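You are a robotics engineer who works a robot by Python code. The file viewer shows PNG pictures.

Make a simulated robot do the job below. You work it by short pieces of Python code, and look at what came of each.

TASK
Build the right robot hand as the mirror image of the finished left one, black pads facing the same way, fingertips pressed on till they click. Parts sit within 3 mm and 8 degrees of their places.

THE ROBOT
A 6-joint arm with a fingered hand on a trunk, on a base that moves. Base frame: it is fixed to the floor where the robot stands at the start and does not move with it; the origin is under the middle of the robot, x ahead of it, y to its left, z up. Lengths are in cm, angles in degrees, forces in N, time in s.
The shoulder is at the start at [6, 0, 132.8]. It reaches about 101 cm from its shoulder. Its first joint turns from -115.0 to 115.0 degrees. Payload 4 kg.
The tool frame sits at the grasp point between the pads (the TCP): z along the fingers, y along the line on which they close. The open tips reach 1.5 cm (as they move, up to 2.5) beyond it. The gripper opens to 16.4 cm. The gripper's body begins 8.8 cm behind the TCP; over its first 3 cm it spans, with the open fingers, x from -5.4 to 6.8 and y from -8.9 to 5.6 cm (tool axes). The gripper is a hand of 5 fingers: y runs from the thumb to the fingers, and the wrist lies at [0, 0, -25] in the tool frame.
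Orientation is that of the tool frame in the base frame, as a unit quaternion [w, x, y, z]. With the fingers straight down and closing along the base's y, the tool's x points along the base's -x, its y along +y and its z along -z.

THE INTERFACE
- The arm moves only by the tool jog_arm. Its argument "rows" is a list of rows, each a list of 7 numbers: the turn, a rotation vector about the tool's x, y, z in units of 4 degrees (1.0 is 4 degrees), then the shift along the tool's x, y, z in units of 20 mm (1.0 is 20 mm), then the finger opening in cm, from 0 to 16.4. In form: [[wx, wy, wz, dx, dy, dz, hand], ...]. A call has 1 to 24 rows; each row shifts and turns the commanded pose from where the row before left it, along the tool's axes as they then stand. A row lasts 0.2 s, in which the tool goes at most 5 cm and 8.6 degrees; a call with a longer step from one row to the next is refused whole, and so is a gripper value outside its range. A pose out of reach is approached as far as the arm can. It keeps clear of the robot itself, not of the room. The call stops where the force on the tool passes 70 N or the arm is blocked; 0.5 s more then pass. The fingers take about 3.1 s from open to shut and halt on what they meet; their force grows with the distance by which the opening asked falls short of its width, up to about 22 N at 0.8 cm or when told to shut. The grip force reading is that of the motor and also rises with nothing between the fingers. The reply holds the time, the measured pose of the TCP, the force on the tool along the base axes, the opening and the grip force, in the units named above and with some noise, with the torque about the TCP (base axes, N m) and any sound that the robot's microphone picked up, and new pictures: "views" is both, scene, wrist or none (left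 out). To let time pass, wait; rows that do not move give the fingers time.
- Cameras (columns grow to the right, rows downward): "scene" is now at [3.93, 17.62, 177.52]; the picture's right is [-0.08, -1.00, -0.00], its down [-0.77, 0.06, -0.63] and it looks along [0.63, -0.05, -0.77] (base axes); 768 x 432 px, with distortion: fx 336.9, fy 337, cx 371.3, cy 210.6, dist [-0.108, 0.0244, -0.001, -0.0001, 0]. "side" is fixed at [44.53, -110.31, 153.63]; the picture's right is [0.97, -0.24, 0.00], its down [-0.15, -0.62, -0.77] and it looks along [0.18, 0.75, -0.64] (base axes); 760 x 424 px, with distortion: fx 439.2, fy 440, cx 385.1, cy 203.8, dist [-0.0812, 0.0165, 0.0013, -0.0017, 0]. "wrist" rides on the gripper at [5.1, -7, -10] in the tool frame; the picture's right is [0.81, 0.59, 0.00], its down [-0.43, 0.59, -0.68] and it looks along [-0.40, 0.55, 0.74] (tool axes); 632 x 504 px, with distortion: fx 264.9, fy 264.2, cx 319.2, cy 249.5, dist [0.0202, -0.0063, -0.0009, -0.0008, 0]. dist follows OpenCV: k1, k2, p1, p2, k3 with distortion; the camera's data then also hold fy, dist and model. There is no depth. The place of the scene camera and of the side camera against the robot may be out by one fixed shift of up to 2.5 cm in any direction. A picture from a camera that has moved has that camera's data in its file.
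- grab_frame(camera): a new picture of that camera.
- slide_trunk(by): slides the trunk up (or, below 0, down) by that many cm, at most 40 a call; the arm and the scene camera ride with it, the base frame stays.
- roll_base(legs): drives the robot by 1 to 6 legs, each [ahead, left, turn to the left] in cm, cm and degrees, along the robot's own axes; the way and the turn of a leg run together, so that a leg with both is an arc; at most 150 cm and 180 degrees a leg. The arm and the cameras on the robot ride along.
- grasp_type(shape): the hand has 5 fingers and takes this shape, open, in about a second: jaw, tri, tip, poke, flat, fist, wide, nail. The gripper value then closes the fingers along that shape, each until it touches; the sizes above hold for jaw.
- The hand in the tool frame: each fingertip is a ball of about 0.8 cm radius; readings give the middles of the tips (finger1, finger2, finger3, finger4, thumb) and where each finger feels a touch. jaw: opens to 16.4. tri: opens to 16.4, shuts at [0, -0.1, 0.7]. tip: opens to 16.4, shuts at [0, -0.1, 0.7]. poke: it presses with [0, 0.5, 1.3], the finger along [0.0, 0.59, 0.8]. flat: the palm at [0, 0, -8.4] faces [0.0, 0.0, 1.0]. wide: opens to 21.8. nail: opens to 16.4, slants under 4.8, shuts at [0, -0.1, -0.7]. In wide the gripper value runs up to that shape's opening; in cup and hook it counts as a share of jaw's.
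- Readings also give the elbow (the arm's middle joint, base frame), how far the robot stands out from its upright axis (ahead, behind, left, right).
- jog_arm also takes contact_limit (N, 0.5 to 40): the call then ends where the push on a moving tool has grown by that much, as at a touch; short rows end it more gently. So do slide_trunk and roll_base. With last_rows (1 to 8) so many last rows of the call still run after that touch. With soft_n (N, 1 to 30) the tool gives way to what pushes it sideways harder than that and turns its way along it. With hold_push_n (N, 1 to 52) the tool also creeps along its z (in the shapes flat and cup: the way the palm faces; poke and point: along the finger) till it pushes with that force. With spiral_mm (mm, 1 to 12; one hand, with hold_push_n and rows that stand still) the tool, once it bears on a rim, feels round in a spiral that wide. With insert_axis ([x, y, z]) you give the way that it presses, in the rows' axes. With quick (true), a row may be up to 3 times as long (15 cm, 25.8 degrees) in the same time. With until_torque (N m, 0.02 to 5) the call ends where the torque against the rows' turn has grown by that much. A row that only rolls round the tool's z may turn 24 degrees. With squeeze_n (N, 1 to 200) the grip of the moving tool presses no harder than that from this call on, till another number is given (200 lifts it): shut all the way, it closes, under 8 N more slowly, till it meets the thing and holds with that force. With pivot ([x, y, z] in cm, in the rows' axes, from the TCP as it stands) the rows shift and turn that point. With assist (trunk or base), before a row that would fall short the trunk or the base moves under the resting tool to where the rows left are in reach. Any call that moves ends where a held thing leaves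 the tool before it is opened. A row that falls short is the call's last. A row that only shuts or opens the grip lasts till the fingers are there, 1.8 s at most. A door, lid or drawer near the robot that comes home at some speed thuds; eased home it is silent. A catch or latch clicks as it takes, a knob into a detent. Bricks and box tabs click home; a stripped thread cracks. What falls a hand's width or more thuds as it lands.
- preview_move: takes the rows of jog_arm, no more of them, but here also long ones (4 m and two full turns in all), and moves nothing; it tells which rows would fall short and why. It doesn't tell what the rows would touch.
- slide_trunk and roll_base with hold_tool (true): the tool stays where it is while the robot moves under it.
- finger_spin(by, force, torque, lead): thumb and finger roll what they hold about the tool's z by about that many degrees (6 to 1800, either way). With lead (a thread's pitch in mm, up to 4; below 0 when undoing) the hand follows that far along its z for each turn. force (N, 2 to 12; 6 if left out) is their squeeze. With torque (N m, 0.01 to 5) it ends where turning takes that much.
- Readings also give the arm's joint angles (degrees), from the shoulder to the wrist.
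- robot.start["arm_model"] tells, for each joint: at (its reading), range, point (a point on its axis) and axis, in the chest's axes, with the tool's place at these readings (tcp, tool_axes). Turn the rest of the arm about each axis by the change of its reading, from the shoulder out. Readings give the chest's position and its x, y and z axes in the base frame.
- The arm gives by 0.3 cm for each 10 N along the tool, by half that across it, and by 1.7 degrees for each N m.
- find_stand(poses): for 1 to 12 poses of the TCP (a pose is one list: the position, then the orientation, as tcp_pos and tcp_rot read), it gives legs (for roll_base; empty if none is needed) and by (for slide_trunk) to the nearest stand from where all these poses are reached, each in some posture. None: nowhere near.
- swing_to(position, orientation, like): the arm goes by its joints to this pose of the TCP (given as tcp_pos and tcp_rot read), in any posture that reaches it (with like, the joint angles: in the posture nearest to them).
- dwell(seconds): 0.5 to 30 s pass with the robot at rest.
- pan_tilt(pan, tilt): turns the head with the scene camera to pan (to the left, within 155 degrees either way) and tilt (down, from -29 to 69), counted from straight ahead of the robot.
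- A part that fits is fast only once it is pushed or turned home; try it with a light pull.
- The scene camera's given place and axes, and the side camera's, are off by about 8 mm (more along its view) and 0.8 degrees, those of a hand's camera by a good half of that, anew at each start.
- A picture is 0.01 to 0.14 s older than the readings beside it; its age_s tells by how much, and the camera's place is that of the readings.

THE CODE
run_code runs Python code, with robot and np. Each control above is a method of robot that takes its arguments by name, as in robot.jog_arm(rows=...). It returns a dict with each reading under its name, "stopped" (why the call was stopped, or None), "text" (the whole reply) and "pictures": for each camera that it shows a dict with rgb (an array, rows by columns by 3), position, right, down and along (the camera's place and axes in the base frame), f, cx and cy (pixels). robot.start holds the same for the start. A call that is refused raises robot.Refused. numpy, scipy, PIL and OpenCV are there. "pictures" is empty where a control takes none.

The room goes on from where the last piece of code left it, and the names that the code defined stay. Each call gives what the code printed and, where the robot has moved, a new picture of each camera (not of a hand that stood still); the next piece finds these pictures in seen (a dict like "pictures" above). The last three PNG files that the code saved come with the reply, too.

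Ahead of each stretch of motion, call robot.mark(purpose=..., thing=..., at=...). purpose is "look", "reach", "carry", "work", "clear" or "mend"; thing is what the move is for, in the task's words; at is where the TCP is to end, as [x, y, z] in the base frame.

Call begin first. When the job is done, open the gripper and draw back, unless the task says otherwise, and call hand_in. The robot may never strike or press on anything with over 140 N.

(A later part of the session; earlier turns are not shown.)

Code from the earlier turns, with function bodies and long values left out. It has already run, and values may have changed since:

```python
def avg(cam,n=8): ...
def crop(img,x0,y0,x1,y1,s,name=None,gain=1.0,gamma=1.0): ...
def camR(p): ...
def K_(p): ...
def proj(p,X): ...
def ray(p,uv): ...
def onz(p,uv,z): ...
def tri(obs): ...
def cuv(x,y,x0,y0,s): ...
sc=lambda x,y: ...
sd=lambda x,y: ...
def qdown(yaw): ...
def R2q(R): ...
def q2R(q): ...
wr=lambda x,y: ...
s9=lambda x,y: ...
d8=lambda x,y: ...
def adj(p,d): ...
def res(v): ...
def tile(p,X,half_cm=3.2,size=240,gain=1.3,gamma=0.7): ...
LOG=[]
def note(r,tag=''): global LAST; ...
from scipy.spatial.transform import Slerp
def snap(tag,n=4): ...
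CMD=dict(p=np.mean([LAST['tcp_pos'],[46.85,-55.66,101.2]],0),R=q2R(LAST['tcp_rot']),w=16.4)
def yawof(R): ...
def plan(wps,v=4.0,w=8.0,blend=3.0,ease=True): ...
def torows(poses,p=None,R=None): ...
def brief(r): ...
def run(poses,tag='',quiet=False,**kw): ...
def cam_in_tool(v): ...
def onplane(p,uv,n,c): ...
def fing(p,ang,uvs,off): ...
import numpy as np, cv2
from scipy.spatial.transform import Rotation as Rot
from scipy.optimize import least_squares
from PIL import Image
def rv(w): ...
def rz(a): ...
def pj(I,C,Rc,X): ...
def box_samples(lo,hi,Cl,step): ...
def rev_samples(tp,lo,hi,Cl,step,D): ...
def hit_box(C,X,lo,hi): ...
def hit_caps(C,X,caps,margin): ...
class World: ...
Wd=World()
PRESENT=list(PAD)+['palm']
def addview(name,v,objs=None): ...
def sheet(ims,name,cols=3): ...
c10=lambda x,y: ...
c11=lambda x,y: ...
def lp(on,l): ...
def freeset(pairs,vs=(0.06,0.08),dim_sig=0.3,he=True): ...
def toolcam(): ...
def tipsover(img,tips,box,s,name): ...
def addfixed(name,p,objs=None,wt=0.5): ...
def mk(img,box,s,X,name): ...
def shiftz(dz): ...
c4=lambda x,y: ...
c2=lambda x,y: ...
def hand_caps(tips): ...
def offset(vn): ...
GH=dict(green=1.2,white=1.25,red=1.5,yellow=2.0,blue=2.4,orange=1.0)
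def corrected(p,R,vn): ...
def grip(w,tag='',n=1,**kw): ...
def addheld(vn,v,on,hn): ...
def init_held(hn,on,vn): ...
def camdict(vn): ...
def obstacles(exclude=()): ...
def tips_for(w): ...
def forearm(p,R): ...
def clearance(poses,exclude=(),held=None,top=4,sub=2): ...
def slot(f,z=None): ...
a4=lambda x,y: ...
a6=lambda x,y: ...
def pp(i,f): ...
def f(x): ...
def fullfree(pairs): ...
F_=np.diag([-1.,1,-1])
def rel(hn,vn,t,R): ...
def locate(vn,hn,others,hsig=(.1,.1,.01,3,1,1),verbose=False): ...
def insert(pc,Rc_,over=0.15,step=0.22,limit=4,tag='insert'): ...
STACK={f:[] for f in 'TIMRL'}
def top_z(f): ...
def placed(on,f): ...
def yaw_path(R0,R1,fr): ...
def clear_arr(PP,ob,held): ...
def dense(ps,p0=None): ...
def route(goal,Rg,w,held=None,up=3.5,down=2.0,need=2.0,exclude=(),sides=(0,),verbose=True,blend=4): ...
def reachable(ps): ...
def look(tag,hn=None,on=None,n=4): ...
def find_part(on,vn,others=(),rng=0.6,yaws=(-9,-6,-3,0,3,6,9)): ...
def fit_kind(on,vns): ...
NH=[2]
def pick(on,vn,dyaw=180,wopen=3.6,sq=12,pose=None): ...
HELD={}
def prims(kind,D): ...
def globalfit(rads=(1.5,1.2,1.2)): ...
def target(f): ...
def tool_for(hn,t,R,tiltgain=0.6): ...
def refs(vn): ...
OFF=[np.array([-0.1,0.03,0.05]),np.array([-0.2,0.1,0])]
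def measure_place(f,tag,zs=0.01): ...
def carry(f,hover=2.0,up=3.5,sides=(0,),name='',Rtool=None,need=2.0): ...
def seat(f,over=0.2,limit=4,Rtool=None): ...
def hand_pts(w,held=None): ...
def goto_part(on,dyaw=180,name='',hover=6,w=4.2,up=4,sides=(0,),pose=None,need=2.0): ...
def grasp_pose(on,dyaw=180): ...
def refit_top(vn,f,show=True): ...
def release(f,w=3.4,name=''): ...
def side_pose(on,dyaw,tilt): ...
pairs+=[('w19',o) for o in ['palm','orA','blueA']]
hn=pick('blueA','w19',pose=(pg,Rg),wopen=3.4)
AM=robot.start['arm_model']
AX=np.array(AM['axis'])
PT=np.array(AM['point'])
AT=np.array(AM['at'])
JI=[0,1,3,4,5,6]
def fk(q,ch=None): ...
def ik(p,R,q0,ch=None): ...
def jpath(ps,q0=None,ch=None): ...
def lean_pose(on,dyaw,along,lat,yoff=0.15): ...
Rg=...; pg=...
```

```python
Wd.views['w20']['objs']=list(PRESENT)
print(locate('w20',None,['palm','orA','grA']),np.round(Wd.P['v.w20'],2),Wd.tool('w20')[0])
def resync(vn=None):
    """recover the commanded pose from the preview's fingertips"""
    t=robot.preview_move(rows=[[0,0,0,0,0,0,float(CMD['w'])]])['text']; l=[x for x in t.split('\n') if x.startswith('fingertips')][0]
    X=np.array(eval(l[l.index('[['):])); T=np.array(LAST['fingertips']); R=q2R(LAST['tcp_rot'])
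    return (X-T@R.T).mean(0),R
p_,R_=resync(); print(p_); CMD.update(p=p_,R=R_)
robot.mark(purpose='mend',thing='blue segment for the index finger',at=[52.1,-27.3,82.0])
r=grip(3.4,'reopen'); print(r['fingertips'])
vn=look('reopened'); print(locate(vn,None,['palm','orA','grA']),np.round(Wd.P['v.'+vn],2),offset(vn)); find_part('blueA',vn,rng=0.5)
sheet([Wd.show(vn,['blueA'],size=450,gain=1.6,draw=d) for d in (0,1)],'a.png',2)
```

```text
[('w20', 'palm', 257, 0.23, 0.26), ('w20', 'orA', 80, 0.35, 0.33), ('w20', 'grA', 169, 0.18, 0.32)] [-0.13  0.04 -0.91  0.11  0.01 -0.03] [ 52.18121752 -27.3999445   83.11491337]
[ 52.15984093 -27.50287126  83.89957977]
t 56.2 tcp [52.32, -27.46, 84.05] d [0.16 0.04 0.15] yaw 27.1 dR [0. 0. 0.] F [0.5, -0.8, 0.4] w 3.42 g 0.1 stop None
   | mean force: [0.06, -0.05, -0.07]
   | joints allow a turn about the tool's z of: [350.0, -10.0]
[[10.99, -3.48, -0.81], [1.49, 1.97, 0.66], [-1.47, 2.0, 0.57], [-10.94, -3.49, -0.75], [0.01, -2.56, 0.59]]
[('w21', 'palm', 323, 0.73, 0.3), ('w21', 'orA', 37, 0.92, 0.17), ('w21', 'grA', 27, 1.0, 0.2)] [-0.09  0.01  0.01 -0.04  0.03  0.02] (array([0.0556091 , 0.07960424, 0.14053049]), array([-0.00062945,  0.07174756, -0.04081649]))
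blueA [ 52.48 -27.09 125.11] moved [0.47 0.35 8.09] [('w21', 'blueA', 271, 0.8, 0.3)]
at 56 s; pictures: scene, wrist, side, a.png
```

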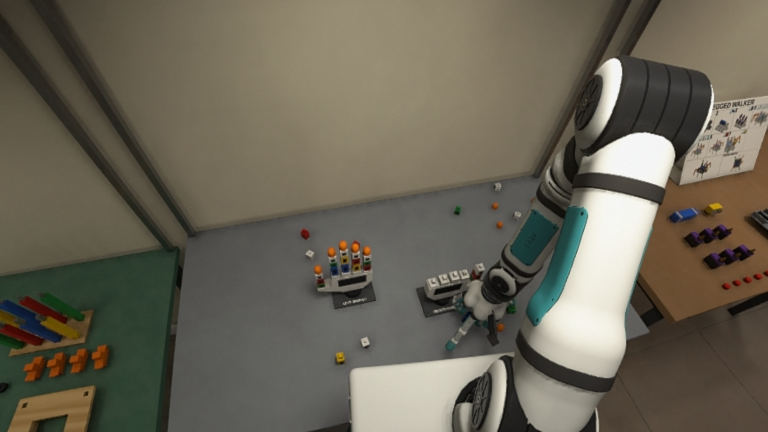

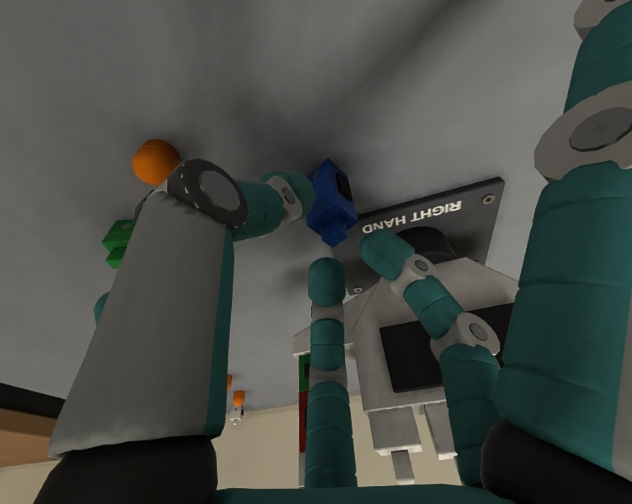

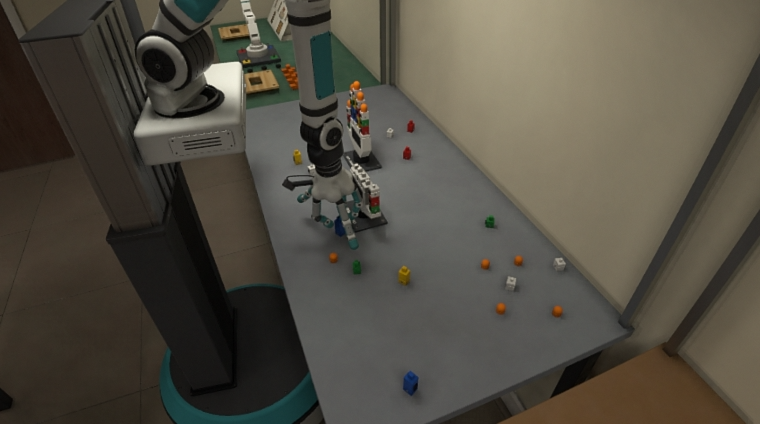

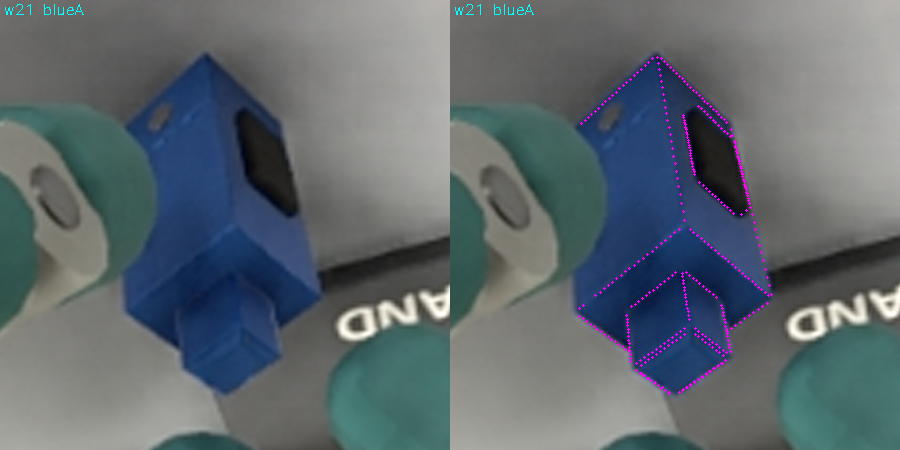

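```python
cp0=np.array(LAST['chest position']); cR0=np.eye(3)
def lean_pose(on,dyaw,along,lat,yoff=0.15,cp=None):
    t,R=Wd.pose(on); S=(np.array(LAST['chest position']) if cp is None else cp)+[5.93,0,0]; u=(t-S)*[1,1,0]; u/=np.linalg.norm(u); n=np.array([-u[1],u[0],0]); d=u*along+n*lat
    Rg=rv(np.cross([0,0,-1.],d))@qdown(Wd.P['o.'+on][3]+dyaw); return t+[0,0,GH[Wd.kind[on]]]-0.7*Rg[:,2]+yoff*Rg[:,1]*[1,1,0],Rg
for sh in [(0,0,0),(-4,0,0)]:
  for al,la in [(0,4.2),(1,6),(3,3),(5,3),(6,4)]:
    pg,Rg=lean_pose('blueA',-90,al,la,cp=cp0+sh); print(sh,al,la,np.round(jpath([(pg,Rg,3)],q0=[24,40,0,140,60,5,-110],ch=(cp0+sh,cR0))[0],1),[(x[0],x[1][:2]) for x in clearance([(pg+[0,0,h],Rg,3.2) for h in (0,1,2)],exclude=['blueA'],top=3,sub=1)])
for sh in [(0,0,0),(-4,0,0)]:
  print(sh)
  for o,dy in [('orA',53),('redB',180),('redA',0),('yelA',180),('yelB',180),('grA',180),('grC',180),('blueB',180),('whiteB',180),('whiteA',180)]:
    pg,Rg=grasp_pose(o,dy); az=np.degrees(np.arctan2(*(pg-cp0-sh-[6,0,0])[[1,0]]))
    J=jpath([(pg,Rg,3),(pg+[0,0,7],Rg,3)],q0=[-az,50,0,100,0,30,az-yawof(Rg)],ch=(cp0+sh,cR0)); print(' ',o,np.round(J[0]),np.round(J[1]))
```

```text
(0, 0, 0) 0 4.2 [  22.9   42.3  137.9   88.1    4.2 -146.1    0. ] [('palm', (-0.02, 'f3.0')), ('@grB', (1.0, 'f3.0')), ('@redC', (1.02, 'f3.0'))]
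(0, 0, 0) 1 6 [  24.4   42.4  138.4  101.     6.2 -160.6    0. ] [('palm', (0.13, 'f3.0')), ('@grB', (1.03, 'f3.0')), ('@redC', (1.05, 'f3.0'))]
(0, 0, 0) 3 3 [  22.    42.1  139.9  146.3    5.8 -203.4    0. ] [('palm', (0.15, 'f3.0')), ('@grB', (1.25, 'f3.0')), ('@redC', (1.28, 'f3.0'))]
(0, 0, 0) 5 3 [  22.1   42.2  141.1  157.9    8.7 -215.2    0. ] [('palm', (0.29, 'f3.0')), ('@grB', (1.41, 'f3.0')), ('@redC', (1.43, 'f3.0'))]
(0, 0, 0) 6 4 [  23.    42.3  141.7  155.3   10.6 -213.6    0. ] [('palm', (0.41, 'f3.0')), ('@grB', (1.46, 'f3.0')), ('@redC', (1.49, 'f3.0'))]
(-4, 0, 0) 0 4.2 [ 20.2  43.3 132.1  41.    6.4 -96.2   0. ] [('palm', (-0.03, 'f3.0')), ('@grB', (0.99, 'f3.0')), ('@redC', (1.01, 'f3.0'))]
(-4, 0, 0) 1 6 [  21.6   43.3  132.6   59.8    7.  -116.3    0. ] [('palm', (0.11, 'f3.0')), ('@grB', (1.01, 'f3.0')), ('@redC', (1.03, 'f3.0'))]
(-4, 0, 0) 3 3 [  19.4   42.9  134.2   87.5    3.1 -141.9    0. ] [('palm', (0.14, 'f3.0')), ('@grB', (1.24, 'f3.0')), ('@redC', (1.27, 'f3.0'))]
(-4, 0, 0) 5 3 [  19.5   42.8  135.5  133.     4.5 -187.6    0. ] [('palm', (0.29, 'f3.0')), ('@grB', (1.39, 'f3.0')), ('@redC', (1.42, 'f3.0'))]
(-4, 0, 0) 6 4 [  20.4   42.8  136.1  136.4    6.3 -191.8    0. ] [('palm', (0.41, 'f3.0')), ('@grB', (1.44, 'f3.0')), ('@redC', (1.47, 'f3.0'))]
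(0, 0, 0)
  orA [ 37.  47. 134.  -0.  -1. -89.   0.] [ 37.  33. 139.   0.   7. -90.   0.]
  redB [-19.  61.  87.   0.  32.  51.   0.] [-19.  52.  91.   0.  37.  51.   0.]
  redA [-30.  79.  49.   0.  52. -26.   0.] [-30.  70.  56.   0.  55. -26.   0.]
  yelA [-49.  44. 134.   2.   1.  45.   0.] [-49.  31. 139.   0.  10.  47.   0.]
  yelB [ 36.  53. 105.   0.  22.  14.   0.] [ 36.  43. 109.   0.  28.  14.   0.]
  grA [ 38.  48. 124.   0.   8.  59.   0.] [ 38.  36. 129.   0.  15.  59.   0.]
  grC [14. 77. 54.  0. 49. 12.  0.] [14. 68. 60.  0. 52. 12.  0.]
  blueB [  58.   67.   71.   -0.   42. -181.    0.] [  58.   58.   75.   -0.   46. -181.    0.]
  whiteB [-36.  46. 136.  -1.  -2.  30.   0.] [-36.  32. 141.   0.   7.  29.   0.]
  whiteA [-32.  67.  74.   0.  39. 155.   0.] [-32.  59.  79.   0.  43. 155.   0.]
(-4, 0, 0)
  orA [ 33.  48. 129.   0.   3. -86.   0.] [ 33.  35. 134.   0.  11. -86.   0.]
  redB [-18.  66.  77.   0.  38.  50.   0.] [-18.  57.  82.   0.  42.  50.   0.]
  redA [-28.  90.  27.   0.  63. -27.   0.] [-28.  78.  39.   0.  63. -27.   0.]
  yelA [-44.  45. 130.   0.   5.  42.   0.] [-44.  32. 135.   0.  13.  42.   0.]
  yelB [34. 56. 98.  0. 26. 17.  0.] [ 34.  46. 102.   0.  32.  17.   0.]
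  grA [ 35.  50. 119.   0.  12.  62.   0.] [ 35.  39. 123.   0.  18.  62.   0.]
  grC [13. 87. 33.  0. 60. 12.  0.] [13. 77. 43.  0. 61. 12.  0.]
  blueB [  55.   70.   64.   -0.   46. -178.    0.] [  55.   62.   69.   -0.   50. -178.    0.]
  whiteB [-32.  47. 131.   1.   2.  24.   0.] [-32.  34. 136.   0.  10.  25.   0.]
  whiteA [-30.  72.  63.   0.  45. 154.   0.] [-30.  63.  69.   0.  48. 154.   0.]
at 56 s; pictures: none, as the robot has not moved
```

```python
p=toolcam()
print('f2 w3.4'); fing(p,54,[(477.7,332.5),(420,266)],0.8)
print('f2 closed'); fing(p,54,[(467,328.5),(410,263.5)],0.8)
print('f2 w0.4'); fing(p,54,[(451,324.5),(394,259)],0.8)
print('thumb w3.4'); fing(p,-90,[(214,187),(289.5,191)],0.9)
crop(Wd.views[vn]['img'],400,280,520,380,7,'a.png',1.5,0.8)
th=np.linspace(0,6.283,60); u=np.array([np.cos(np.radians(54)),np.sin(np.radians(54)),0]); n=np.array([-u[1],u[0],0]); s=np.sign(n@p['position'])
X=onplane(p,(477.7,332.5),n,s*0.8); im=np.array(Image.open('a.png'))
for r_ in (0.8,1.0): cv2.polylines(im,[np.int32((proj(p,X+r_*(np.outer(np.cos(th),u)+np.outer(np.sin(th),[0,0,1])))-[400,280]+0.5)*7)],True,(255,255,0),1)
Image.fromarray(im).save('a.png')
print('now',clearance([(Wd.tool(vn)[0],Wd.tool(vn)[1],3.4)],exclude=['blueA'],top=3,sub=1))
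```

```text
f2 w3.4
  r 5.58 z -3.81
  r 4.08 z -0.80
f2 closed
  r 5.15 z -3.73
  r 3.57 z -0.79
f2 w0.4
  r 4.46 z -3.69
  r 2.78 z -0.75
thumb w3.4
  r 5.80 z -3.86
  r 3.63 z -1.03
now [('palm', (1.07, 'f3.0', 0)), ('@redC', (1.13, 'f3.0', 0)), ('@grB', (1.14, 'f3.0', 0))]
at 56 s; pictures: a.png
```

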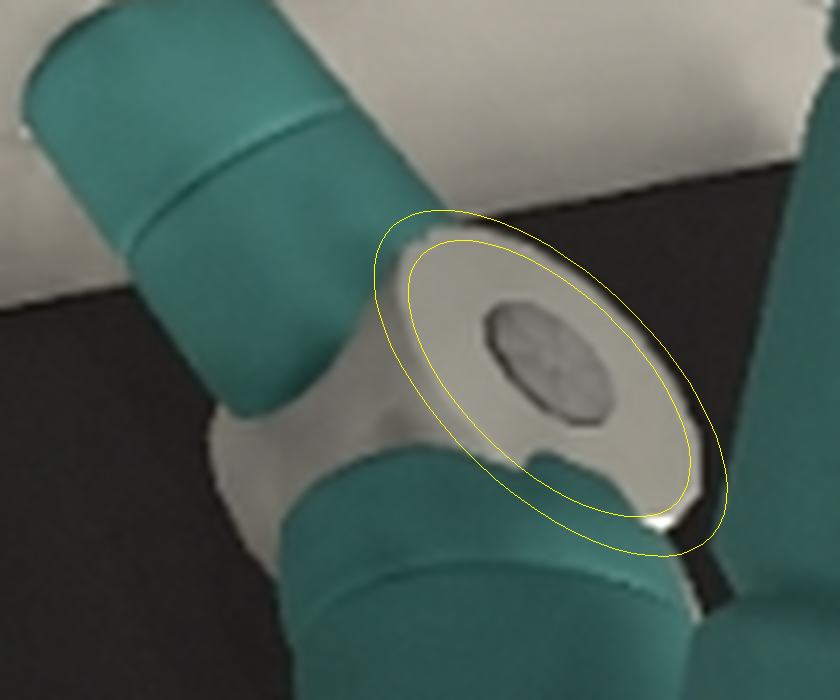

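```python
def checkpath(ps,verbose=True):
    J=jpath(ps); lim=np.array([[-110,110],[-16,153],[4,146],[-160,160],[-79,79],[-168,168]]); bad=((J[:,:6]<lim[:,0])|(J[:,:6]>lim[:,1])).any(0)
    dq=np.abs(np.diff(np.vstack([np.array(LAST['joint angles'])[JI],J[:,:6]]),axis=0)).max(0); ok=reachable(ps)
    if verbose or bad.any(): print('joints end',np.round(J[-1,:6]),'min|q5| %.1f'%np.abs(J[:,4]).min(),'max step',np.round(dq),'BAD' if bad.any() else '',np.round(J[:,6].max(),2))
    return ok and not bad.any() and J[:,6].max()<0.1
def after_grip(on,vn):
    hn='held%d'%NH[0]; NH[0]+=1; v2=look('closed '+on,hn,on)
    dp,dr=offset(vn); pe=CMD['p']+dp; Wd.P['v.'+v2][:3]=0.6*(pe-Wd.views[v2]['p'])
    p,Rt=Wd.tool(v2); t,R=Wd.pose(on); tl=F_@Rt.T@(t-p); Rl=F_@Rt.T@R; yw=np.degrees(np.arctan2(Rl[1,0],Rl[0,0])); tv=np.degrees(Rot.from_matrix(Rl@rz(-yw)).as_rotvec())
    Wd.P['o.'+hn]=np.r_[tl,yw+tv[2],tv[:2]]; Wd.kind[hn]=Wd.kind[on]; m=Wd.P['o.'+hn].copy(); ro=Wd.kind[on]=='orange'
    Wd.coarse(v2,hn,0.3,(0,) if ro else (-4,-2,0,2,4),0.05)
    L=Wd.fit([(v2,hn)],{'o.'+hn:(m,[.3,.3,.03,0 if ro else 10,1.5,1.5])},rads=(2.5,1.5,1.2,1.2),margin=0.15,verbose=False)
    print('expected',np.round(m,2),'held',np.round(Wd.P['o.'+hn],2),L); HELD.update(on=on,hn=hn,prior=m,vn=v2); PRESENT.remove(on)
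    sheet([Wd.show(v2,[hn],size=400,half=52,centre=(330,232),gain=1.7,draw=d) for d in (0,1)],'b.png',2); return hn
def pick(on,vn,dyaw=180,wopen=3.6,sq=12,pose=None,minc=0.25):
    pg,Rg=grasp_pose(on,dyaw) if pose is None else pose; pc,Rc_=corrected(pg,Rg,vn)
    ps=plan([(pc+[0,0,3.0],Rc_,None),(pc,None,wopen)],v=2.0,blend=1.5)
    c=[x for x in clearance(ps,exclude=[on],top=3) if x[0]!='table']; print('down clearance',c[0])
    if c[0][1][0]<minc or not checkpath(ps): print('NOT GOING'); return None
    r=run(ps,'down '+on,quiet=True)
    if r['stopped'] or 'out of reach' in r['text'] or np.linalg.norm(np.array(r['tcp_pos'])-pg)>0.4: brief(r); print('NOT THERE'); return None
    r=grip(0,'close '+on,squeeze_n=sq); return after_grip(on,vn)
pg,Rg=lean_pose('blueA',-92,0.4,5,yoff=0.03); pc,Rc_=corrected(pg,Rg,vn)
ps=plan([(pc+[0,0,1.5],Rc_,3.4),(pc,None,3.4)],v=0.6,w=3,blend=0.4)
print(len(ps),clearance(ps,exclude=['blueA'],top=3)); print(np.round(jpath(ps),1))
if checkpath(ps):
    r=run(ps,'down blueA',contact_limit=3)
    if not r['stopped'] and np.linalg.norm(np.array(r['tcp_pos'])-pg)<0.4:
        r=grip(0,'close',squeeze_n=12); hn=after_grip('blueA',vn)
```

```text
7 [('palm', (0.19, 'f3.0', 6)), ('@grB', (0.91, 'f3.0', 4)), ('@redC', (1.0, 'f3.0', np.float64(1.5)))]
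[[  23.9   38.5  141.3  116.1    5.  -168.3    0. ]
 [  23.9   38.9  140.5  100.5    4.8 -154.7    0. ]
 [  23.9   39.5  139.6   82.6    5.1 -139.2    0. ]
 [  23.8   40.4  139.    84.7    5.1 -141.8    0. ]
 [  23.8   41.5  138.6   91.7    5.1 -148.8    0. ]
 [  23.8   42.3  138.3   96.6    5.1 -153.7    0. ]
 [  23.8   42.6  138.1   98.7    5.2 -155.8    0. ]]
joints end [  24.   43.  138.   99.    5. -156.] min|q5| 4.8 max step [ 0.  1.  1. 18.  0. 16.] BAD 0.01
at 56 s; pictures: scene, wrist, side
```

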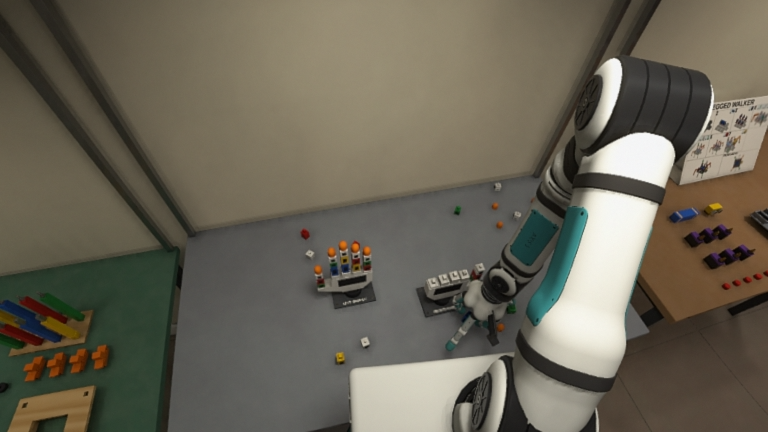

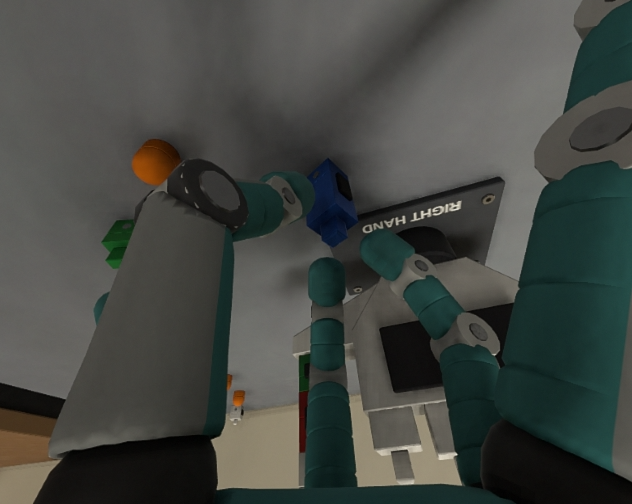

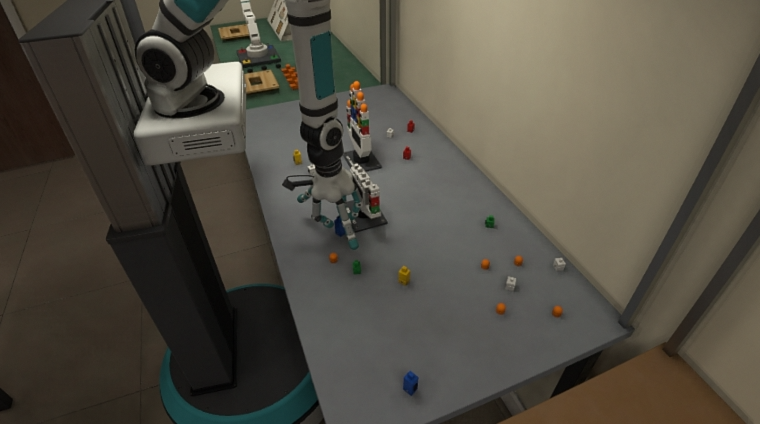

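```python
ps=plan([(pc+[0,0,1.3],Rc_,3.4),(pc,None,3.4)],v=0.6,w=2,blend=0.4); print(np.round(jpath(ps)[:,[3,5]].T))
if reachable(ps):
    r=run(ps,'down blueA',contact_limit=3)
    if not r['stopped'] and np.linalg.norm(np.array(r['tcp_pos'])-pg)<0.4:
        r=grip(0,'close',squeeze_n=12); hn=after_grip('blueA',vn)
```

```text
[[ 119.  110.   98.   87.   85.   92.   97.   99.]
 [-171. -163. -153. -144. -142. -149. -154. -156.]]
t 58.1 tcp [52.41, -27.19, 81.65] d [-0.01  0.02 -0.24] yaw 33.0 dR [ 0.09  0.62 -0.05] F [1.0, 0.0, 0.1] w 3.42 g 0.1 stop None
   | joints allow a turn about the tool's z of: [330.0, -20.0]
t 59.6 tcp [52.43, -27.2, 81.68] d [ 0.01  0.01 -0.21] yaw 33.0 dR [-0.02  0.42 -0.06] F [0.6, -0.1, 1.2] w 1.8 g 12.1 stop None
   | mean force: [0.04, 0.03, 0.31]
   | touch: [-, [0.79, 0.7, 0.59], [-0.73, 0.81, 0.61], -, [-0.01, -1.09, 0.62]]
   | joints allow a turn about the tool's z of: [330.0, -20.0]
expected [   0.15   -0.22   -4.   -177.95   -3.87   -2.94] held [  -0.01   -0.15   -3.95 -176.59   -3.07   -1.56] [('w22', 'held5', 280, 0.79, 0.21)]
at 60 s; pictures: scene, wrist, side, b.png
```

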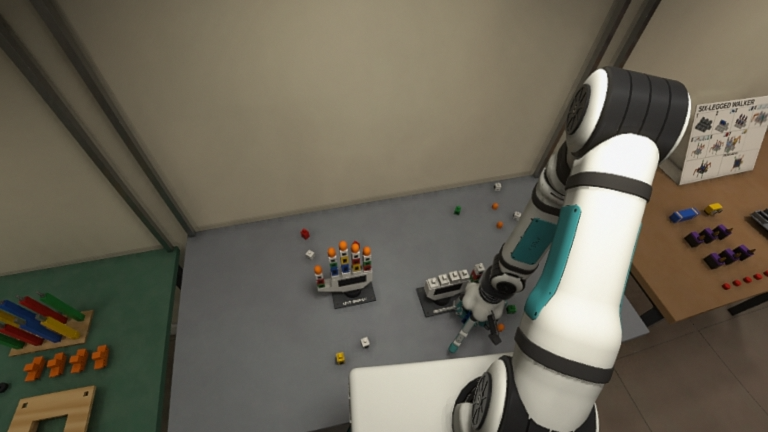

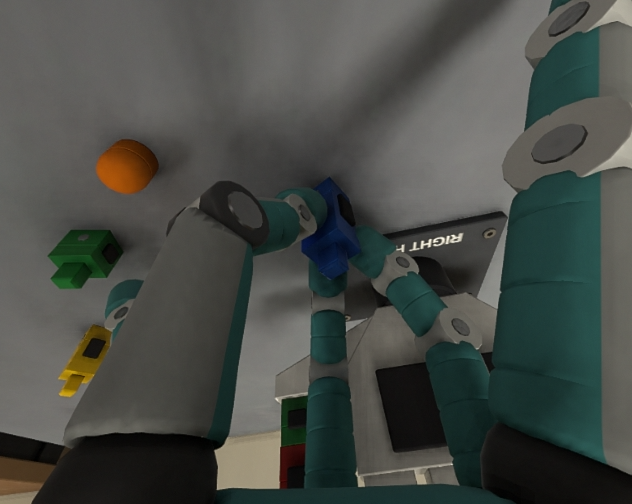

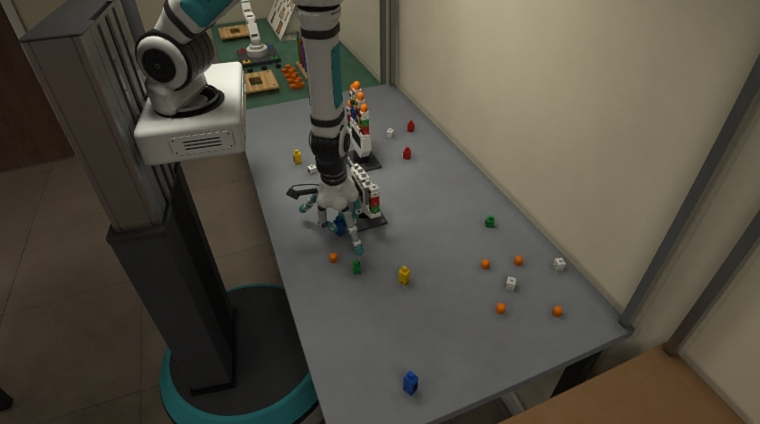

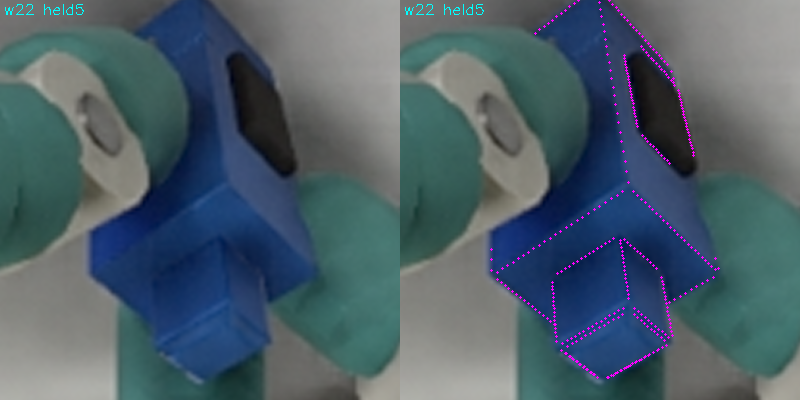

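```python
print(locate('w22',None,['palm','orA','grA','yelB']),np.round(Wd.P['v.w22'],2))
p_,Rt=Wd.tool('w22'); t,R=Wd.pose('blueA'); zl=(F_@Rt.T@(t-p_))[2]; print('z from table',zl)
m=Wd.P['o.held5'].copy(); m[2]=zl
print(Wd.fit([('w22','held5')],{'o.held5':(m,[.3,.3,.03,10,2,2])},rads=(2,1.5,1.2),margin=0.15,verbose=False),np.round(Wd.P['o.held5'],2))
HELD['prior'][4:6]=Wd.P['o.held5'][4:6]
def carry(f,hover=2.0,up=3.5,sides=(0,),name='',Rtool=None,need=2.0,ps=None,go=True):
    hn=HELD['hn']; t,R=target(f)
    if Rtool is None: pt,Rt=tool_for(hn,t,R)
    else: Rt=Rtool; pt=t-Rt@F_@Wd.P['o.'+hn][:3]
    goal=pt+[0,0,hover]-OFF[0]; Rg=rv(OFF[1]).T@Rt
    if ps is None: ps=route(goal,Rg,0,held=Wd.kind[hn],up=up,down=2.5,sides=sides,need=need)
    else: ps=ps(goal,Rg); route.margin=0
    print('seat clearance',[(x[0],)+x[1] for x in clearance([(pt,Rt,w) for w in (2.2,3.4)],top=3,sub=1)])
    if route.margin<-0.4 or not checkpath(ps) or not go: print('NOT GOING'); return None
    robot.mark(purpose='carry',thing=name,at=[round(float(x),1) for x in pt])
    r=run(ps,'carry')
    if r['stopped'] or 'out of reach' in r['text']: print('STOPPED'); return None
    vn,e=measure_place(f,'hover '+f); OFF[:]=offset(vn)
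    sheet([Wd.show(vn,[hn]+refs(vn),size=560,half=75,centre=(335,205),gain=1.6,draw=d) for d in (0,1)],'a.png',2); return vn
def custom(goal,Rg):
    p0,R0=CMD['p'],CMD['R']; z=goal[2]+2
    ps=plan([(p0+[-0.5,0,5],R0,0),(np.r_[p0[:2]+[-0.3,0.3],z-3],yaw_path(R0,Rg,0.15),0),(np.r_[(p0[:2]+goal[:2])/2,z+1.5],yaw_path(R0,Rg,0.6),0),(goal+[0,0,2.5],Rg,0),(goal,None,0)],blend=3)
    c=clear_arr(dense(ps),obstacles(),'blue'); print([(round(x[0],1),x[1],x[2]) for x in c[1::3]]); print(np.round(jpath(ps)[:,[2,3,4,5]].T)); return ps
carry('I',ps=custom,go=False)
```

```text
[('w22', 'palm', 147, 0.41, 0.15), ('w22', 'orA', 87, 0.97, 0.19), ('w22', 'grA', 202, 0.9, 0.18), ('w22', 'yelB', 94, 0.54, 0.42)] [-0.02 -0.06  0.07  0.09  0.01 -0.02]
z from table -3.947175331331793
[('w22', 'held5', 282, 0.81, 0.21)] [  -0.02   -0.17   -3.91 -176.55   -2.87   -1.67]
[(0.7, 'palm', 'f3.0'), (0.9, 'palm', 'f3.0'), (1.7, '@whiteC', 'f3.0'), (3.7, '@whiteC', 'f3.1'), (4.9, '@whiteC', 'f4.2'), (4.4, '@whiteC', 'f4.2'), (4.5, '@whiteC', 'f4.2'), (4.5, '@whiteC', 'held'), (4.1, '@whiteC', 'held'), (3.8, '@whiteC', 'held'), (3.4, 'palm', 'held'), (2.3, 'palm', 'held'), (1.1, 'palm', 'held')]
[[ 140.  142.  144.  145.  144.  143.  141.  139.  137.  134.  132.  131.  131.]
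 [  79.   46.   24.   15.   11.    9.    8.    6.    6.    5.    4.    4.    4.]
 [   5.    7.   12.   18.   23.   26.   30.   32.   33.   34.   34.   33.   31.]
 [-136. -103.  -84.  -78.  -79.  -84.  -88.  -93.  -99. -105. -110. -113. -113.]]
seat clearance [('@whiteC', 0.37, 'f5.2', 1), ('palm', 1.18, 'f2.2', 1), ('@redC', 1.81, 'f5.2', 1)]
joints end [  14.   21.  131.    4.   31. -113.] min|q5| 5.2 max step [ 1.  8.  3. 33.  6. 33.]  0.01
NOT GOING
at 60 s; pictures: scene, wrist, side
```

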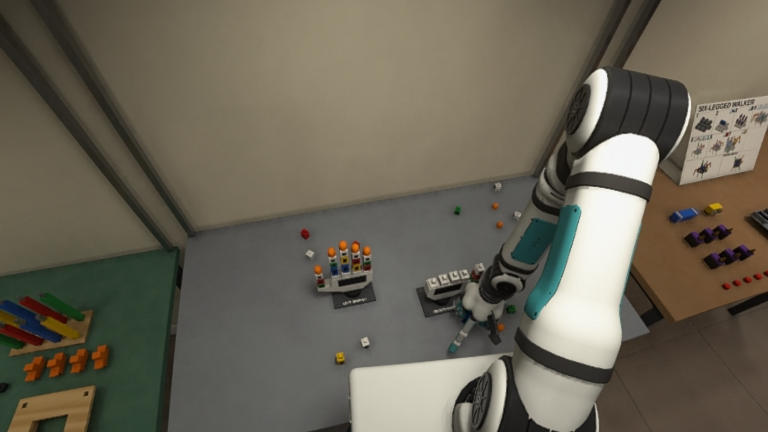

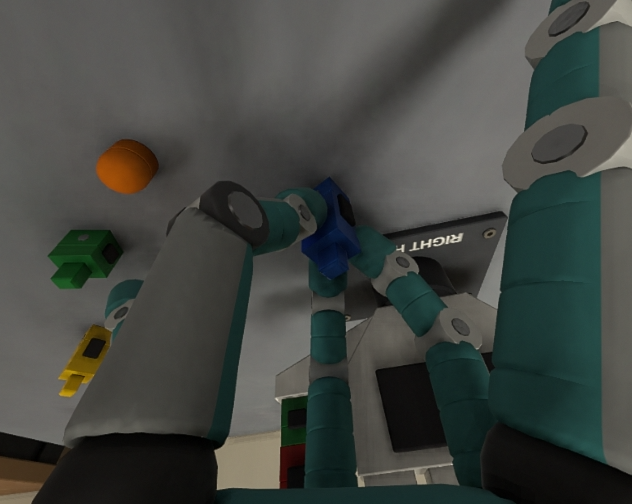

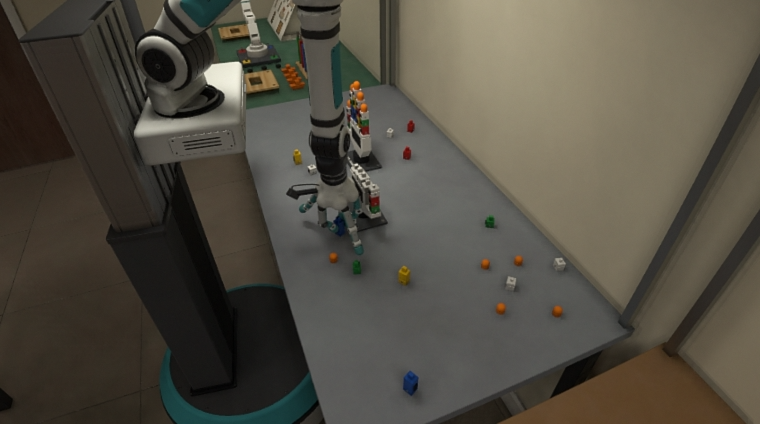

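```python
def subdiv(ps,maxq=13):
    J=np.vstack([np.array(LAST['joint angles'])[JI],jpath(ps)[:,:6]]); out=[]; prev=(CMD['p'],CMD['R'],CMD['w'])
    for x,d in zip(ps,np.abs(np.diff(J,axis=0)).max(1)):
        n=int(min(4,np.ceil(d/maxq))) or 1; sl=Slerp([0,1],Rot.from_matrix([prev[1],x[1]]))
        for s in np.arange(1,n+1)/n: out.append((prev[0]+(x[0]-prev[0])*s,sl(s).as_matrix(),x[2]))
        prev=x
    return out
vn=carry('I',ps=lambda g,R:subdiv(custom(g,R)),name='blue segment onto the index peg')
```

```text
[(0.7, 'palm', 'f3.0'), (0.9, 'palm', 'f3.0'), (1.7, '@whiteC', 'f3.0'), (3.7, '@whiteC', 'f3.1'), (4.9, '@whiteC', 'f4.2'), (4.4, '@whiteC', 'f4.2'), (4.5, '@whiteC', 'f4.2'), (4.5, '@whiteC', 'held'), (4.1, '@whiteC', 'held'), (3.8, '@whiteC', 'held'), (3.4, 'palm', 'held'), (2.3, 'palm', 'held'), (1.1, 'palm', 'held')]
[[ 140.  142.  144.  145.  144.  143.  141.  139.  137.  134.  132.  131.  131.]
 [  79.   46.   24.   15.   11.    9.    8.    6.    6.    5.    4.    4.    4.]
 [   5.    7.   12.   18.   23.   26.   30.   32.   33.   34.   34.   33.   31.]
 [-136. -103.  -84.  -78.  -79.  -84.  -88.  -93.  -99. -105. -110. -113. -113.]]
seat clearance [('@whiteC', 0.37, 'f5.2', 1), ('palm', 1.18, 'f2.2', 1), ('@redC', 1.81, 'f5.2', 1)]
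joints end [  14.   21.  131.    4.   31. -113.] min|q5| 5.1 max step [ 1.  8.  2. 13.  6. 13.]  0.0
t 63.5 tcp [60.66, -25.32, 96.85] d [ 0.11  0.14 -0.05] yaw 94.3 dR [ 0.07  0.13 -0.3 ] F [-0.2, -0.1, 0.4] w 1.76 g 12.0 stop None
   | touch: [-, [0.94, 0.72, 0.62], [-0.7, 0.81, 0.61], -, [-0.01, -1.15, 0.62]]
   | joints allow a turn about the tool's z of: [280.0, -60.0]
w23 v [-0.08 -0.04  0.02 -0.1  -0.02  0.  ] held [  -0.02   -0.17   -3.9  -177.06   -2.36   -2.03] REL (array([-0.22, -0.16,  2.09]), array([-0.6,  0.3, -0.8])) [('palm', 377, 0.74, 0.33), ('@grB', 61, 0.75, 0.19), ('@redC', 116, 0.92, 0.2), ('@whiteC', 241, 0.83, 0.29), ('held5', 283, 0.81, 0.2)]
at 64 s; pictures: scene, wrist, side, a.png
```

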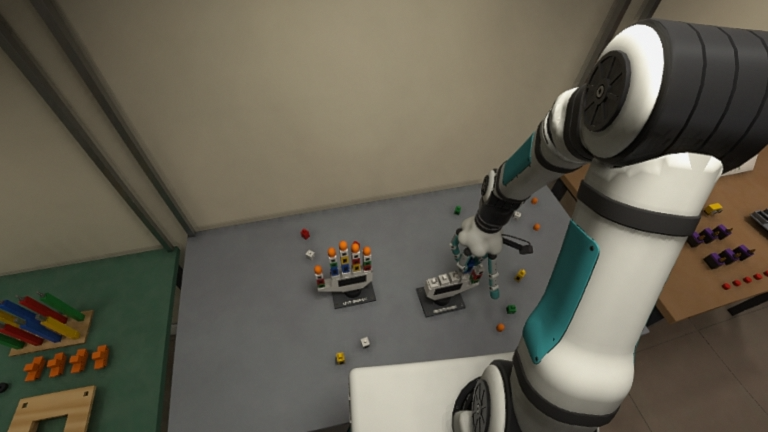

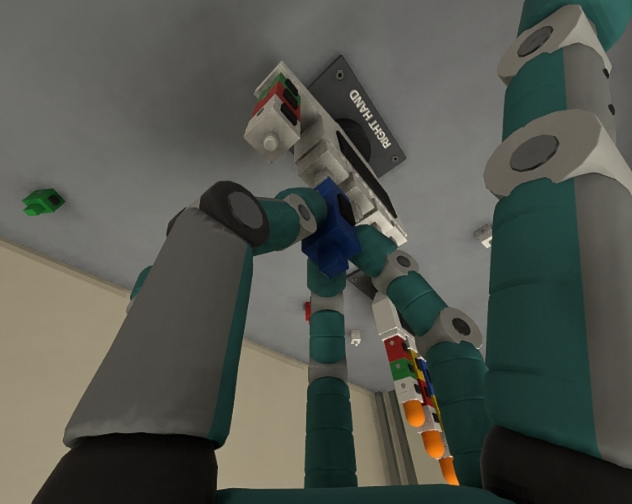

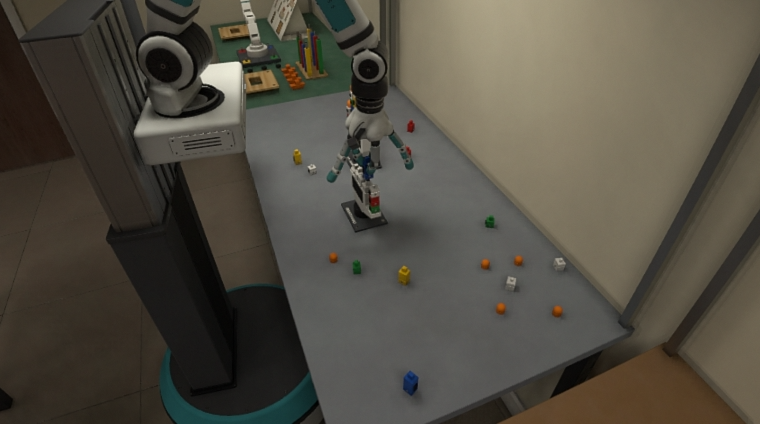

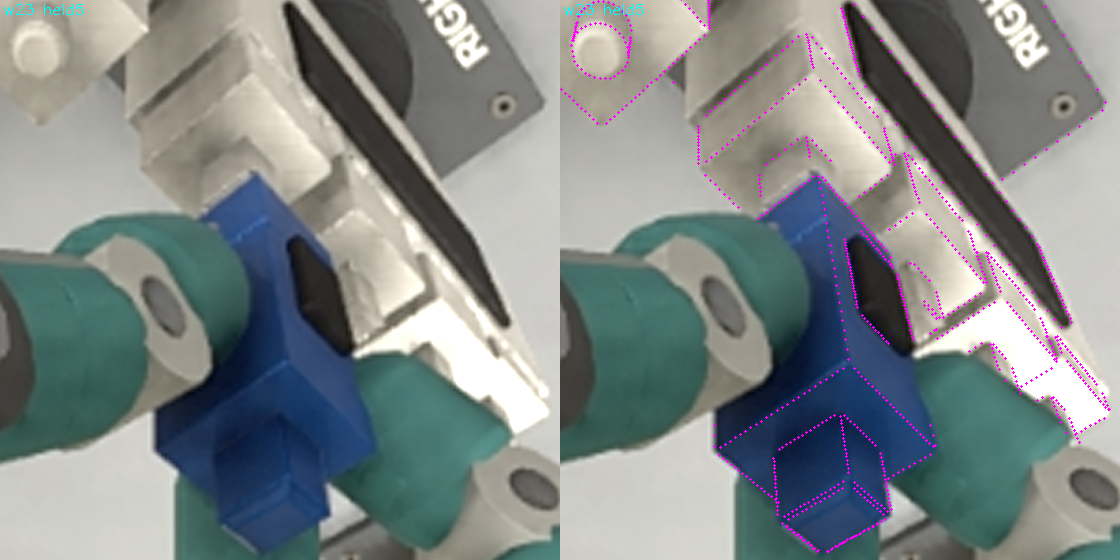

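```python
pairs+=[('w23',o) for o in ['palm','@whiteC','@redC','grC','held5']]+[('w22',o) for o in ['orA','grA','held5']]+[('w21','palm')]
L=globalfit(); print([l for l in L if l[0]=='w23'],[np.round(Wd.P['o.'+o],2) for o in STACK['T']+['held5']])
t,R=target('I'); print(rel('held5','w23',t,R))
e=seat('I')
```

```text
he [-0.58  0.15  0.95  0.14  0.08 -0.07] zt [77.92] palm [ 59.69 -21.32   0.   188.01   0.     0.  ]
{'D': 1.98, 'W': 1.78, 'Hgreen': 2.06, 'Hred': 2.73, 'Hyellow': 3.52, 'Hblue': 4.37, 'Hwhite': 2.21, 'pD': 0.97, 'pW': 0.8, 'pH': 1.09, 'wD': 0.67, 'wH': 0.69, 'oD': 1.87, 'oH': 2.1, 'oR': 0.9, 'zT': 7.76, 'zI': 12.92, 'zM': 13.32, 'zR': 12.92, 'zL': 12.12, 'zP': 11.27, 'ch': 0.01, 'cH': 0.03}
[('w23', 'palm', 382, 0.76, 0.27), ('w23', '@whiteC', 238, 0.86, 0.18), ('w23', '@redC', 114, 0.94, 0.08), ('w23', 'grC', 81, 0.9, 0.12), ('w23', 'held5', 283, 0.77, 0.19)] [array([-0.03,  8.21,  7.72, -0.07,  0.08, -0.26]), array([-0.05,  8.22,  9.82,  0.38, -0.32, -0.5 ]), array([-0.06,  8.25, 12.65, -0.11,  0.29,  0.15]), array([  -0.05,   -0.18,   -3.88, -176.56,   -1.79,   -2.23])]
(array([-0.2 , -0.15,  2.12]), array([-1.2,  0.5, -0.3]))
t 66.2 tcp [60.48, -25.5, 94.73] d [0.1  0.08 0.15] yaw 94.4 dR [ 0.08  0.07 -0.43] F [0.7, 1.4, 0.7] w 1.77 g 12.1 stop stopped in row 10: the force on the tool changed by as much as was asked; the commanded pose now lies on the row's line, as far along as the tool got
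   | touch: [-, [0.94, 0.73, 0.56], [-0.69, 0.83, 0.66], -, [-0.02, -1.02, 0.62]]
   | joints allow a turn about the tool's z of: [280.0, -60.0]
   | stopped in row 10: the force on the tool changed by as much as was asked; the commanded pose now lies on the row's line, as far along as the tool got
w24 v [ 0.09 -0.02 -0.01 -0.03  0.02 -0.01] held [  -0.05   -0.05   -3.89 -175.97   -0.11   -2.26] REL (array([-0.02, -0.08,  0.01]), array([-2.1,  0.4,  0.6])) [('palm', 304, 0.65, 0.25), ('@grB', 71, 0.83, 0.07), ('@redC', 134, 0.95, 0.18), ('@whiteC', 266, 0.88, 0.19), ('held5', 292, 0.79, 0.19)]
at 66 s; pictures: scene, wrist, side, a.png
```

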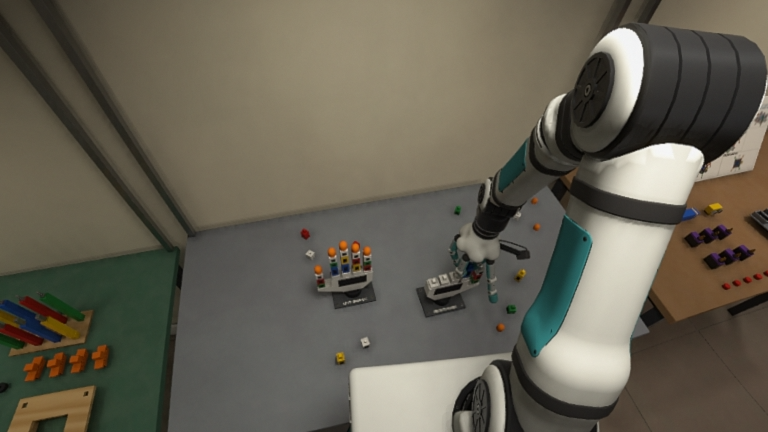

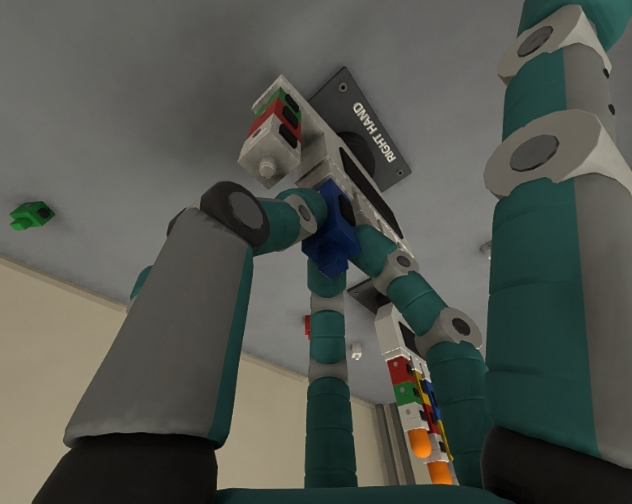

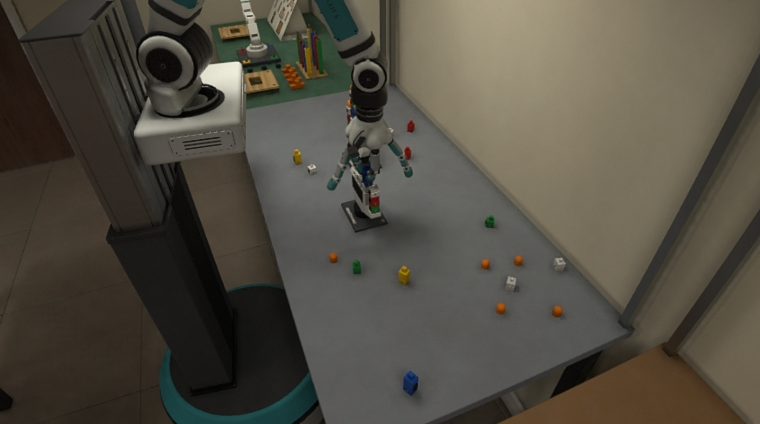

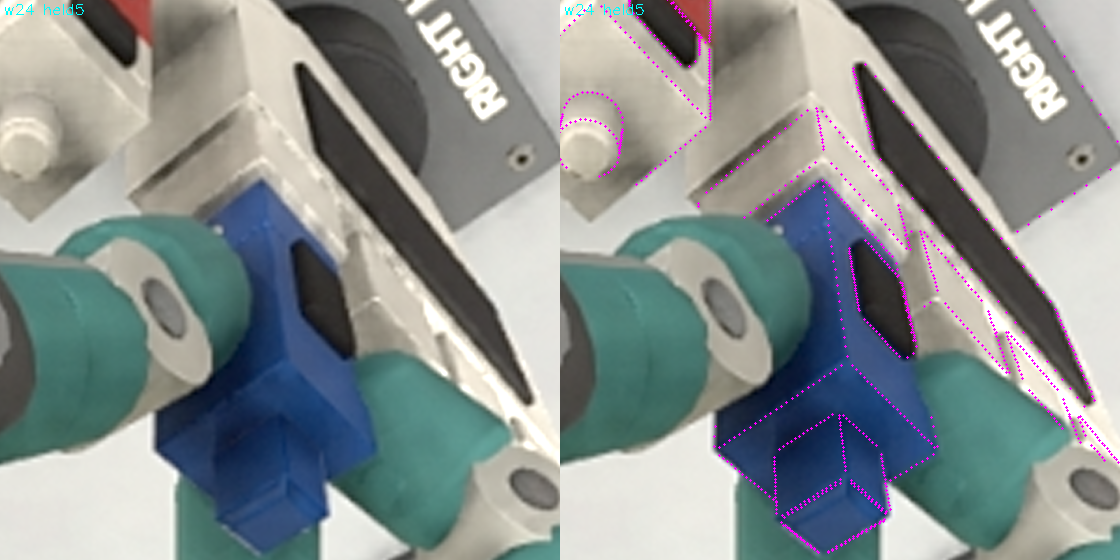

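```python
release('I',w=3.0,name='blue segment on the index finger')
cp0=np.array(LAST['chest position'])
for sh in [(0,0,-5),(0,0,-7)]:
  print(sh)
  for o,dy in [('orA',53),('yelA',180),('whiteB',180),('redA',0)]:
    pg,Rg=grasp_pose(o,dy); az=np.degrees(np.arctan2(*(pg-cp0-sh-[6,0,0])[[1,0]]))
    J=jpath([(pg+[0,0,h],Rg,3) for h in (0,7,14)],q0=[-az,50,0,100,0,30,az-yawof(Rg)],ch=(cp0+sh,cR0)); print(' ',o,np.round(J[:,[1,2,4]]).tolist())
t,R=target('T')
for y in range(-20,130,15):
    pg,Rg=grasp_pose('orA',y); c=[x for x in clearance([(pg+[0,0,h],Rg,3.6) for h in (0,2,4,7)],exclude=['orA'],top=9,sub=1) if x[0]!='table'][0]
    c2=[x for x in clearance([(t+[0,0,1.7+h],qdown(y),w) for h in (0,1,2) for w in (2.2,3.2)],top=9,sub=1) if x[0] not in STACK['T']][0]
    print(y,c[0],c[1][:2],'|',c2[0],c2[1][:2])
```

```text
t 67.7 tcp [60.48, -25.55, 94.71] d [ 0.1   0.03 -0.07] yaw 94.4 dR [ 0.08  0.07 -0.43] F [-0.1, 0.3, 0.5] w 3.05 g 0.0 stop None
   | mean force: [0.02, 0.98, 0.32]
   | joints allow a turn about the tool's z of: [280.0, -60.0]
placed @blueA [-0.03  4.14 12.88  0.27  0.36 -0.05] v [ 0.09 -0.03 -0.01] [('@blueA', 261, 0.82, 0.16)]
(0, 0, -5)
  orA [[37.0, 138.0, 5.0], [24.0, 142.0, 15.0], [10.0, 143.0, 27.0]]
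  yelA [[35.0, 138.0, 7.0], [21.0, 141.0, 17.0], [8.0, 142.0, 30.0]]
  whiteB [[36.0, 140.0, 4.0], [22.0, 144.0, 14.0], [8.0, 145.0, 27.0]]
  redA [[72.0, 54.0, 54.0], [64.0, 58.0, 57.0], [58.0, 60.0, 63.0]]
(0, 0, -7)
  orA [[33.0, 139.0, 7.0], [20.0, 143.0, 18.0], [7.0, 143.0, 30.0]]
  yelA [[31.0, 139.0, 10.0], [17.0, 142.0, 21.0], [5.0, 142.0, 33.0]]
  whiteB [[32.0, 141.0, 7.0], [18.0, 144.0, 18.0], [5.0, 145.0, 31.0]]
  redA [[70.0, 56.0, 55.0], [62.0, 59.0, 59.0], [56.0, 59.0, 64.0]]
-20 grA (0.91, 'f3.1') | palm (1.45, 'f1.2')
-5 grA (0.51, 'f3.1') | palm (1.13, 'f1.2')
10 grA (1.06, 'f3.1') | @blueA (1.07, 'f2.2')
25 grA (1.93, 'f3.1') | @blueA (0.25, 'f2.1')
40 grA (2.91, 'f3.1') | @blueA (-0.58, 'f2.2')
55 grA (2.53, 'f4.1') | @blueA (-0.98, 'f2.2')
70 grA (2.55, 'f4.1') | @blueA (-0.98, 'f2.2')
85 grA (3.29, 'f5.1') | @blueA (-0.56, 'f2.2')
100 grA (2.31, 'f5.1') | @blueA (0.08, 'f3.1')
115 grA (1.42, 'f5.1') | @blueA (-0.76, 'f3.2')
at 68 s; pictures: scene, wrist, side, b.png
```

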